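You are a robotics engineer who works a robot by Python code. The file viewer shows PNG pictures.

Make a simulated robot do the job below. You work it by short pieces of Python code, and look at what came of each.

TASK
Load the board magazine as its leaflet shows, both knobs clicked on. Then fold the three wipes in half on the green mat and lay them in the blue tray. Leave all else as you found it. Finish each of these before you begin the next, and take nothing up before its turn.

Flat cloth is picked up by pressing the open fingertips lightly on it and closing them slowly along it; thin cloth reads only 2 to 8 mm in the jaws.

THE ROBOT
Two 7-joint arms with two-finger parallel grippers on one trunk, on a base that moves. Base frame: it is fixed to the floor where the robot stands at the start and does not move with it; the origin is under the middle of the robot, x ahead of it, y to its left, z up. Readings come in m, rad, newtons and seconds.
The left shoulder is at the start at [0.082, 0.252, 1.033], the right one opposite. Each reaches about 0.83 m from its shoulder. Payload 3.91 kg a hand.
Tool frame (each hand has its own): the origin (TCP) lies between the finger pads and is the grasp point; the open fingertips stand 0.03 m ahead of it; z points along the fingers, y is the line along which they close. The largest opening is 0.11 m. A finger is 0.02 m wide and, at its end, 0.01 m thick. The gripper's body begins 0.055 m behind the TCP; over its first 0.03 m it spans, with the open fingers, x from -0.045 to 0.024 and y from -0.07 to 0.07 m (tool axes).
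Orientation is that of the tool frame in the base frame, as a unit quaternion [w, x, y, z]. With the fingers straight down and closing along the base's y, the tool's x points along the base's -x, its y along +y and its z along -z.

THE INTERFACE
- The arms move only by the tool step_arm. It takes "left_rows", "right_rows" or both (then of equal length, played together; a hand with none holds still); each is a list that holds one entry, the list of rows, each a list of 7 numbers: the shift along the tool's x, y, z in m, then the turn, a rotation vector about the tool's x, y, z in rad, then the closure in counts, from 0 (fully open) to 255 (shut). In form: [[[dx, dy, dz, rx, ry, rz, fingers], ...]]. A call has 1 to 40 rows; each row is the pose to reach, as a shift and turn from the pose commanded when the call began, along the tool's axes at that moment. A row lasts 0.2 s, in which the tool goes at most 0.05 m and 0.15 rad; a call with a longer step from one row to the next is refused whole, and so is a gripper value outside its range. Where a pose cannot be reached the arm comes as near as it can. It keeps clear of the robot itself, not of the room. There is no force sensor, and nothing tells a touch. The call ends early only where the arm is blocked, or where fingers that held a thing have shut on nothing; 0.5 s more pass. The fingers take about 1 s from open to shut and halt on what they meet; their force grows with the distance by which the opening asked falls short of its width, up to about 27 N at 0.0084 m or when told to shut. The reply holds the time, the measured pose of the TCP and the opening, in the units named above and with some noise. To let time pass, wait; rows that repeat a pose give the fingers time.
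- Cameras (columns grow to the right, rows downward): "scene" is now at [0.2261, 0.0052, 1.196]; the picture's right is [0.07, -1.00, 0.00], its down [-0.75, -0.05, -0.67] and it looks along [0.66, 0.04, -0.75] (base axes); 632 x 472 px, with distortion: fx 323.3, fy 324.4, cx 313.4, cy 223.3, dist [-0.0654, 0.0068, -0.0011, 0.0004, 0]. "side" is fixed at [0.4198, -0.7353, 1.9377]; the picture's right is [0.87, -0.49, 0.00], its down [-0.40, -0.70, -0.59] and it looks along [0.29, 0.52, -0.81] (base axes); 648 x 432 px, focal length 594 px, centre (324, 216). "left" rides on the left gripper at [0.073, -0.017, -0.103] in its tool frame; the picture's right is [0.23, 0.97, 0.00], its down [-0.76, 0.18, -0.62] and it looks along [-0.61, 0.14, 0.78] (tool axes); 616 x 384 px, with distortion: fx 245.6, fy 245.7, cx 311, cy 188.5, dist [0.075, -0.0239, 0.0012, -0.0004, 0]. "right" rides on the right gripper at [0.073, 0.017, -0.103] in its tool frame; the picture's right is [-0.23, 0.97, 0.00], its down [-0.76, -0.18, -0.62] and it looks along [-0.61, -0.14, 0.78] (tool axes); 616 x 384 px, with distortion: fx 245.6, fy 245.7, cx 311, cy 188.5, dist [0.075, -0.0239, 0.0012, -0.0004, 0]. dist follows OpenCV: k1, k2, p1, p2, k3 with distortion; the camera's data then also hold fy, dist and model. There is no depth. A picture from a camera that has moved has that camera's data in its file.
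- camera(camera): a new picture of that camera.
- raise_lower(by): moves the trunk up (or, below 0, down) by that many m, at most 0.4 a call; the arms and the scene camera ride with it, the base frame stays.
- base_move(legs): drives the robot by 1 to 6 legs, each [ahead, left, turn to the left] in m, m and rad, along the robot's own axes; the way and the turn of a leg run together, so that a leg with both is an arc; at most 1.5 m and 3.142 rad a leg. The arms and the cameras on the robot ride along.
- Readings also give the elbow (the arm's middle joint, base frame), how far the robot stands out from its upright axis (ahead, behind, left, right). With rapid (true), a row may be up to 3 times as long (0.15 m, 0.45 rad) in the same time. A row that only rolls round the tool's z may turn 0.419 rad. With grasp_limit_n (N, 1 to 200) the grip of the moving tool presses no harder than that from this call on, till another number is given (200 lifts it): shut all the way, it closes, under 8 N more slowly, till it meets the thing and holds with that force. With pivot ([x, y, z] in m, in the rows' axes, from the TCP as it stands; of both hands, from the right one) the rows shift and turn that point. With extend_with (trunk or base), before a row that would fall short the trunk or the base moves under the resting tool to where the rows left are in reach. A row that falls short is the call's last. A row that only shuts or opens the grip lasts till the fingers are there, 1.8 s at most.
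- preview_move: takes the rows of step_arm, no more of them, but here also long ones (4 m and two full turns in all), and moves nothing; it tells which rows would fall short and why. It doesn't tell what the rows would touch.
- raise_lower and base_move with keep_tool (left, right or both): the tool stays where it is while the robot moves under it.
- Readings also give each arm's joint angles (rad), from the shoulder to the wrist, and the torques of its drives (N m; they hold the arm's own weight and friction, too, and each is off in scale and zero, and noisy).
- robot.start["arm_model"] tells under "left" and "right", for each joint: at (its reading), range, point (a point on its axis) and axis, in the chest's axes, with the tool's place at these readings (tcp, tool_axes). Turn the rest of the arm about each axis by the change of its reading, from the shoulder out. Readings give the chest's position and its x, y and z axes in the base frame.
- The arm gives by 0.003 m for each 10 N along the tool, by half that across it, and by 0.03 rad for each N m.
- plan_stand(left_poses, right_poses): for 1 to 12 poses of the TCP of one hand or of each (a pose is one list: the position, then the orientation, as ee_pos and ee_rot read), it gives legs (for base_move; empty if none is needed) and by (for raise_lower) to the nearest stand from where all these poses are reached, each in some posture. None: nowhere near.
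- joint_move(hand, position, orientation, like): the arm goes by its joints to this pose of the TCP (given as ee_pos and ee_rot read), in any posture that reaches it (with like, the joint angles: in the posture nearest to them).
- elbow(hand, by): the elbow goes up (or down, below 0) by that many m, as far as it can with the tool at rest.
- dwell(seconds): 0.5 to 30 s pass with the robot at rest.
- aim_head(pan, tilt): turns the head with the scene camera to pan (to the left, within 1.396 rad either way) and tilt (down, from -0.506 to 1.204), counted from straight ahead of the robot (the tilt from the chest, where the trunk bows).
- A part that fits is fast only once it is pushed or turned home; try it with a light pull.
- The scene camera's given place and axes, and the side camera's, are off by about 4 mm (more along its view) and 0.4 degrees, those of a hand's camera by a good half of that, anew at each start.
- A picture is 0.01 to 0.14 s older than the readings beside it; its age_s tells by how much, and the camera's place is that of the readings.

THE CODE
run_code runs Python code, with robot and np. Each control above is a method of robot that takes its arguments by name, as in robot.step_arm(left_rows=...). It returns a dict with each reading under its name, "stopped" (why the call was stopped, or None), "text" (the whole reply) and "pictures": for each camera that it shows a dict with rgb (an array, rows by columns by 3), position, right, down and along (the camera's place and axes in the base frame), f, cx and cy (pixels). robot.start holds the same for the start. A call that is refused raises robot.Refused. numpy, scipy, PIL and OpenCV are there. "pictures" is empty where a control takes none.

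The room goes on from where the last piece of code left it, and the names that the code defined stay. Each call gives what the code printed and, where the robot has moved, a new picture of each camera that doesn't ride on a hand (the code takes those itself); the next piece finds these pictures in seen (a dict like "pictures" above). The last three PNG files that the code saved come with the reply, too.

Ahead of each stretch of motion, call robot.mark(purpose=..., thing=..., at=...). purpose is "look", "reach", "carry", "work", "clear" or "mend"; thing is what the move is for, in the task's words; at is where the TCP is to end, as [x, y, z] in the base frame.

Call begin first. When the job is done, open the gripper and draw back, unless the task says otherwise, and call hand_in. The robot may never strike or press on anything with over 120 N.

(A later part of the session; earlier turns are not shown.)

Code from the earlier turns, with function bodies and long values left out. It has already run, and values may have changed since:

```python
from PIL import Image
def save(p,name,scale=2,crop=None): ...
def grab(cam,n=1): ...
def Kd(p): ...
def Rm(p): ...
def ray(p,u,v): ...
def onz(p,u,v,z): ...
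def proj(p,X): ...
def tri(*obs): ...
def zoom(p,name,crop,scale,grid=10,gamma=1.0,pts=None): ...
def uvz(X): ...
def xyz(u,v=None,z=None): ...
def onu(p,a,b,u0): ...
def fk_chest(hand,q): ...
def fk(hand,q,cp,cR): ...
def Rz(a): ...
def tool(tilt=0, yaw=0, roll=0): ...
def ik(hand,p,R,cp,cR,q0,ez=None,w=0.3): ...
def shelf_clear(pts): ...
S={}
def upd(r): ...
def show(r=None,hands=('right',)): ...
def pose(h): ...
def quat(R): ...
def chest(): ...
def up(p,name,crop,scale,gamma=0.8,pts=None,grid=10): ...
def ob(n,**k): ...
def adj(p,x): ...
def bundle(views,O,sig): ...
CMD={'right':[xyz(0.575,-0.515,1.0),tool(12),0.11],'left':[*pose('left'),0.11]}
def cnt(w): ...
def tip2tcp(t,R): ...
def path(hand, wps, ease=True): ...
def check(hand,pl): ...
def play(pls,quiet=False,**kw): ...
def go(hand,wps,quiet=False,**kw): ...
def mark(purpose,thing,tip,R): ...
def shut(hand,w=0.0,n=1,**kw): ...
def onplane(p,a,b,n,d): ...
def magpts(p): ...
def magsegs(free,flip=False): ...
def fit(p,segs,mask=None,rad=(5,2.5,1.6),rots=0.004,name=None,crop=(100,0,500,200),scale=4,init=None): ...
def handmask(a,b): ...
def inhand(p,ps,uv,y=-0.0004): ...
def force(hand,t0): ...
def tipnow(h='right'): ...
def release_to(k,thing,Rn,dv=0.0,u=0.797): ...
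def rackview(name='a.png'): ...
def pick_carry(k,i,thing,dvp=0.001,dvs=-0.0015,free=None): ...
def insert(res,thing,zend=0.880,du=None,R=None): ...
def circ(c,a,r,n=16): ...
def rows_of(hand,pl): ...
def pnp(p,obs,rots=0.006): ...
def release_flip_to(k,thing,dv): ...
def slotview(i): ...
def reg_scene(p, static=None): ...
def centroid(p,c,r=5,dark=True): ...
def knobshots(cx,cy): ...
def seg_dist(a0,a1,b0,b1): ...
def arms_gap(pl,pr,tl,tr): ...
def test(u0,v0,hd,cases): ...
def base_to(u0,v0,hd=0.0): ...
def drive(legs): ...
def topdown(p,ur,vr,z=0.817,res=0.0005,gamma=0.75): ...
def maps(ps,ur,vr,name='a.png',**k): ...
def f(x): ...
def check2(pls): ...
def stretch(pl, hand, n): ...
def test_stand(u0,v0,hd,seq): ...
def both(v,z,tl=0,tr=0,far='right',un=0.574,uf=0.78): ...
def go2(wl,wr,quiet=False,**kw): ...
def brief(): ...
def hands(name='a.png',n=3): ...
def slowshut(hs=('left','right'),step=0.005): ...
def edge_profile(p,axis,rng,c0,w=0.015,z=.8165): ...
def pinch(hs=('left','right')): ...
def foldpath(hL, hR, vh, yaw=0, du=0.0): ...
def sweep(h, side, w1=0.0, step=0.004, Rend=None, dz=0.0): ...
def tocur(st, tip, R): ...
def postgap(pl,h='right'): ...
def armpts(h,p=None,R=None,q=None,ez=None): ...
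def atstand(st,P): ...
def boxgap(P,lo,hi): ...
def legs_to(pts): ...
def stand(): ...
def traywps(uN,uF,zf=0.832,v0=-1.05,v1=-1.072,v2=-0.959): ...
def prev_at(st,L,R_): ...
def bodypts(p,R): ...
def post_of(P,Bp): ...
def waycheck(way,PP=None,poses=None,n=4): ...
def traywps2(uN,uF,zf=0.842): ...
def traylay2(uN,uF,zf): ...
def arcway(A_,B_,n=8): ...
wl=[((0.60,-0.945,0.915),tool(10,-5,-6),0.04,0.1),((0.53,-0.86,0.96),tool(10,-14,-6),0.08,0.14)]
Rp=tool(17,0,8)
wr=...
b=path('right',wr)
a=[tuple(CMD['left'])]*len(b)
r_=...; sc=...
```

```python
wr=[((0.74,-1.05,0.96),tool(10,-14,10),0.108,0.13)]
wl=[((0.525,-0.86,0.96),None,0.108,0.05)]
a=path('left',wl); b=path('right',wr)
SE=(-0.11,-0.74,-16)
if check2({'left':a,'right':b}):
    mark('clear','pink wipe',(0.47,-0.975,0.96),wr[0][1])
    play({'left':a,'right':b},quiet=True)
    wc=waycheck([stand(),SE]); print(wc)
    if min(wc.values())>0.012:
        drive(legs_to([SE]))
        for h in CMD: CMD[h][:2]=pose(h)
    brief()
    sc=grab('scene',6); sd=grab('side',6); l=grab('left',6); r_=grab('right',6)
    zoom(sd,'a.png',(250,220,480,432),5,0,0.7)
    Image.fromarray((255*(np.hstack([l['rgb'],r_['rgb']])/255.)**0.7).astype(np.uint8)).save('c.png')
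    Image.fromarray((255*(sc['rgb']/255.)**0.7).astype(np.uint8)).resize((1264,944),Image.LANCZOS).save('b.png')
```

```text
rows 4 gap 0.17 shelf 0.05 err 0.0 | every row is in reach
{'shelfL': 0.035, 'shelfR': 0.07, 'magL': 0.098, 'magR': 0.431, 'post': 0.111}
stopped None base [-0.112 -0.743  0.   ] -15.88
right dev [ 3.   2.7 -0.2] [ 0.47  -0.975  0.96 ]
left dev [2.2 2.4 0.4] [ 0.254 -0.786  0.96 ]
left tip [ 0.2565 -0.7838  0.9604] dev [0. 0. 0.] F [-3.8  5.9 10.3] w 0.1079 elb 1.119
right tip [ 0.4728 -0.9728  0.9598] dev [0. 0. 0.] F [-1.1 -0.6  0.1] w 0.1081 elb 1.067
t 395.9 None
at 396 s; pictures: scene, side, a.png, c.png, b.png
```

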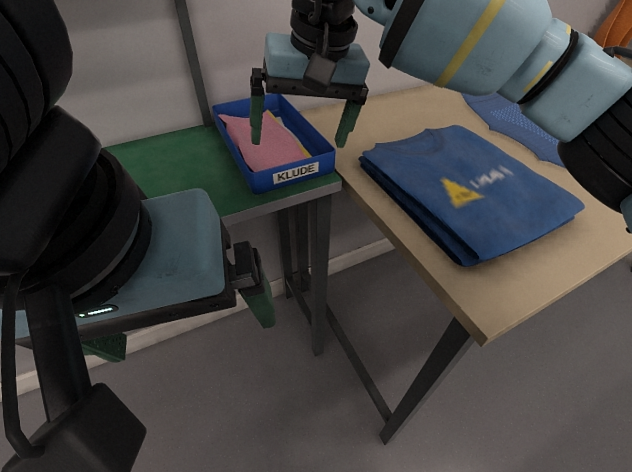

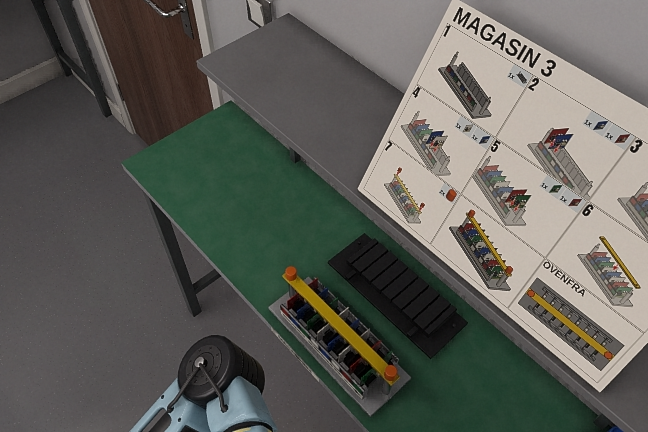

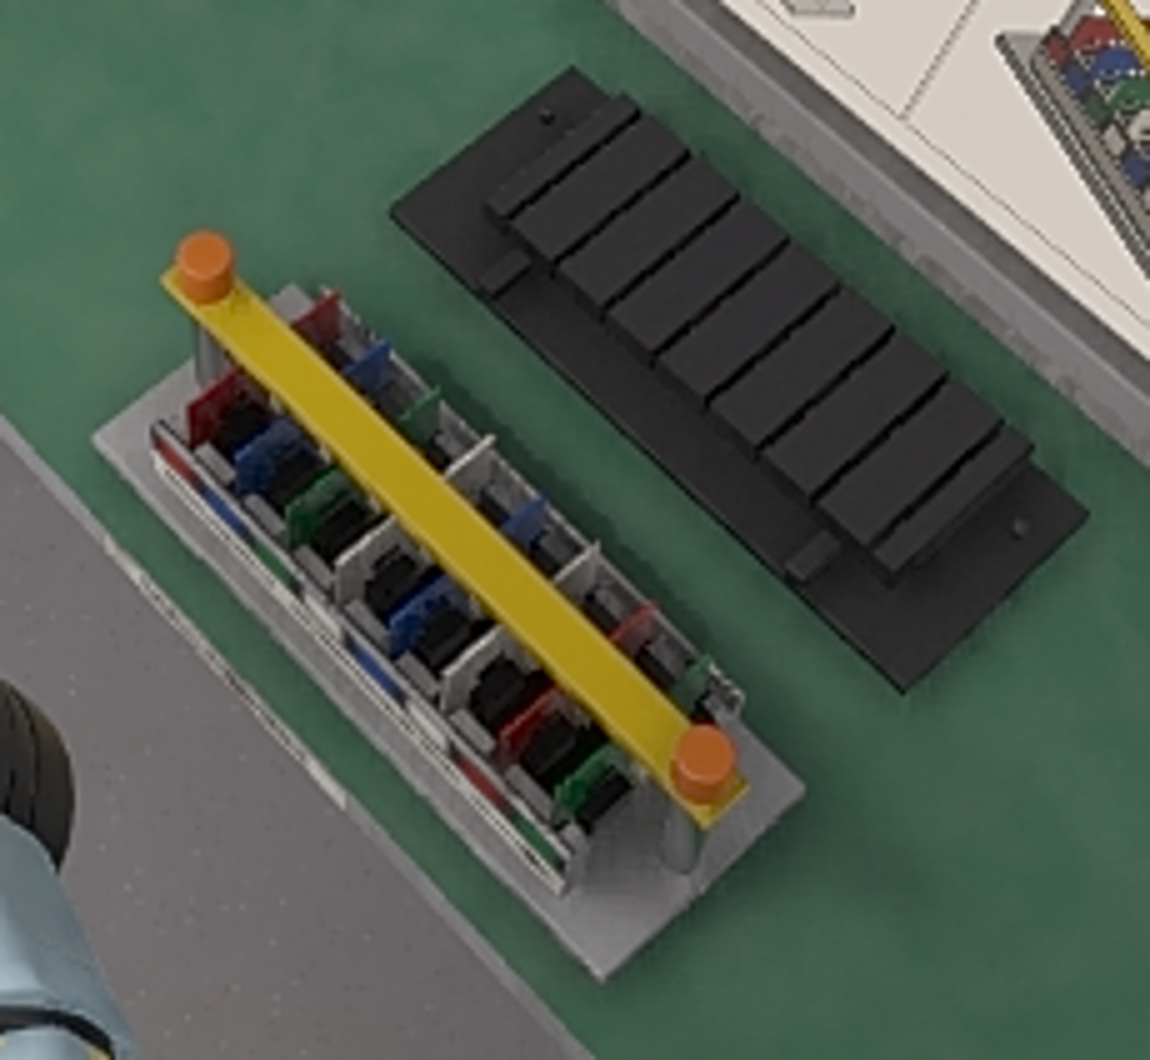

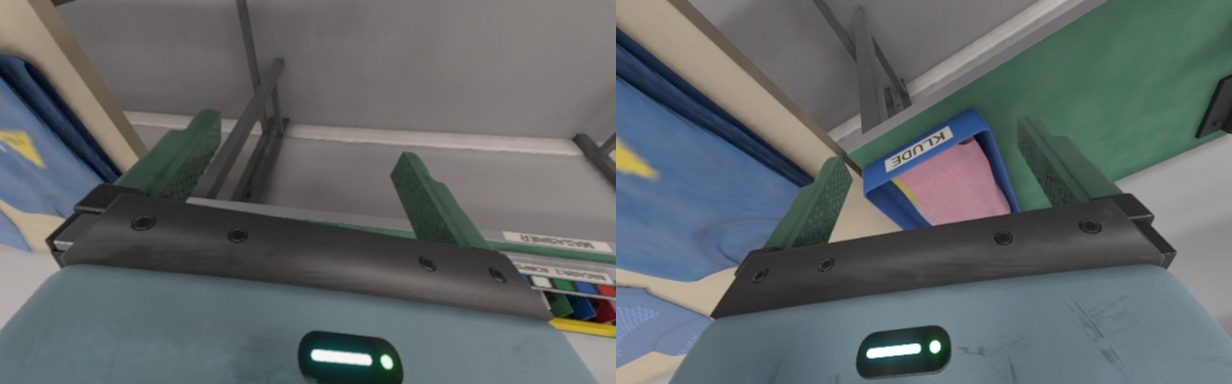

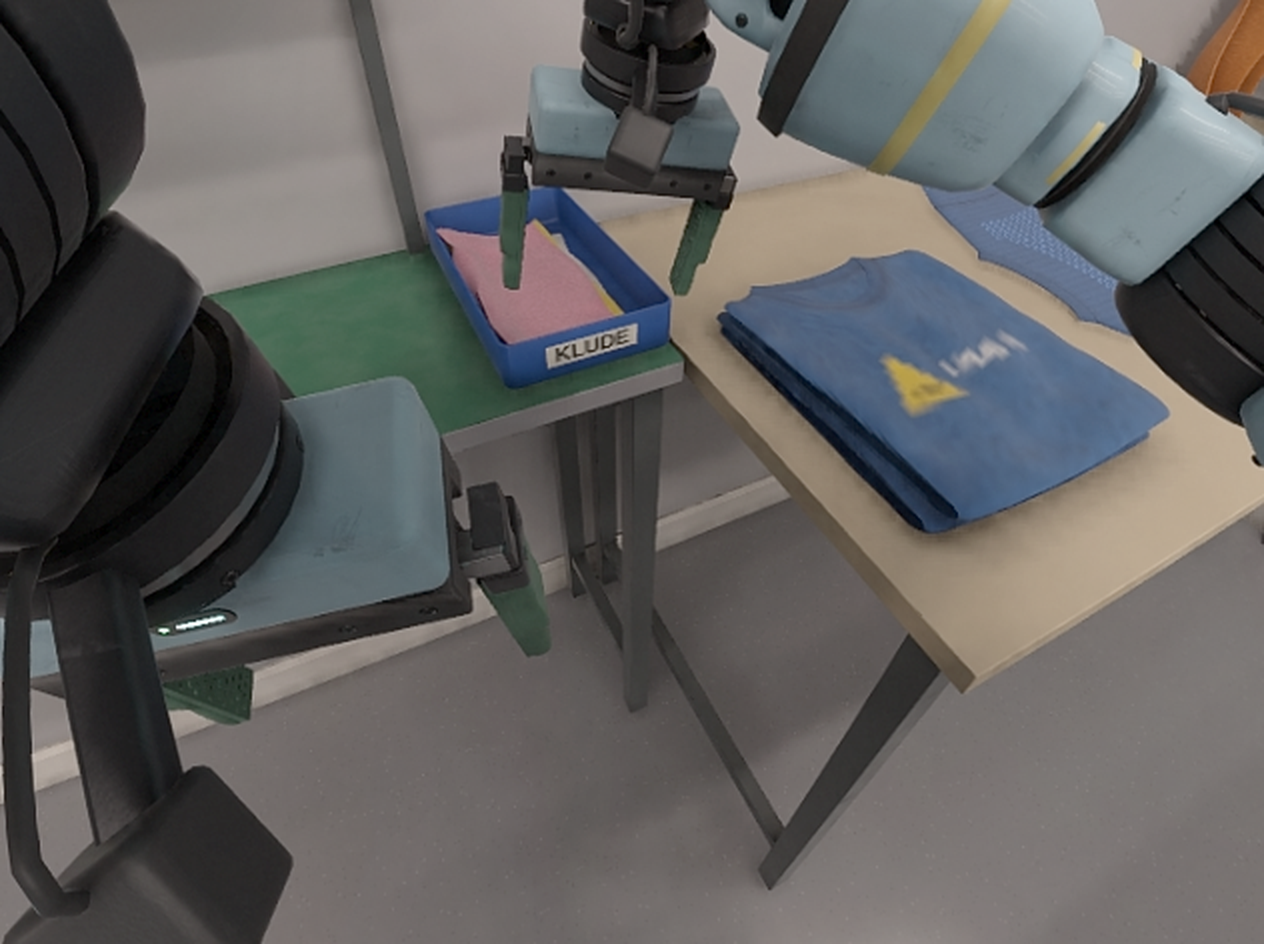

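Request:
hand_in()

```text
Handed in.
```

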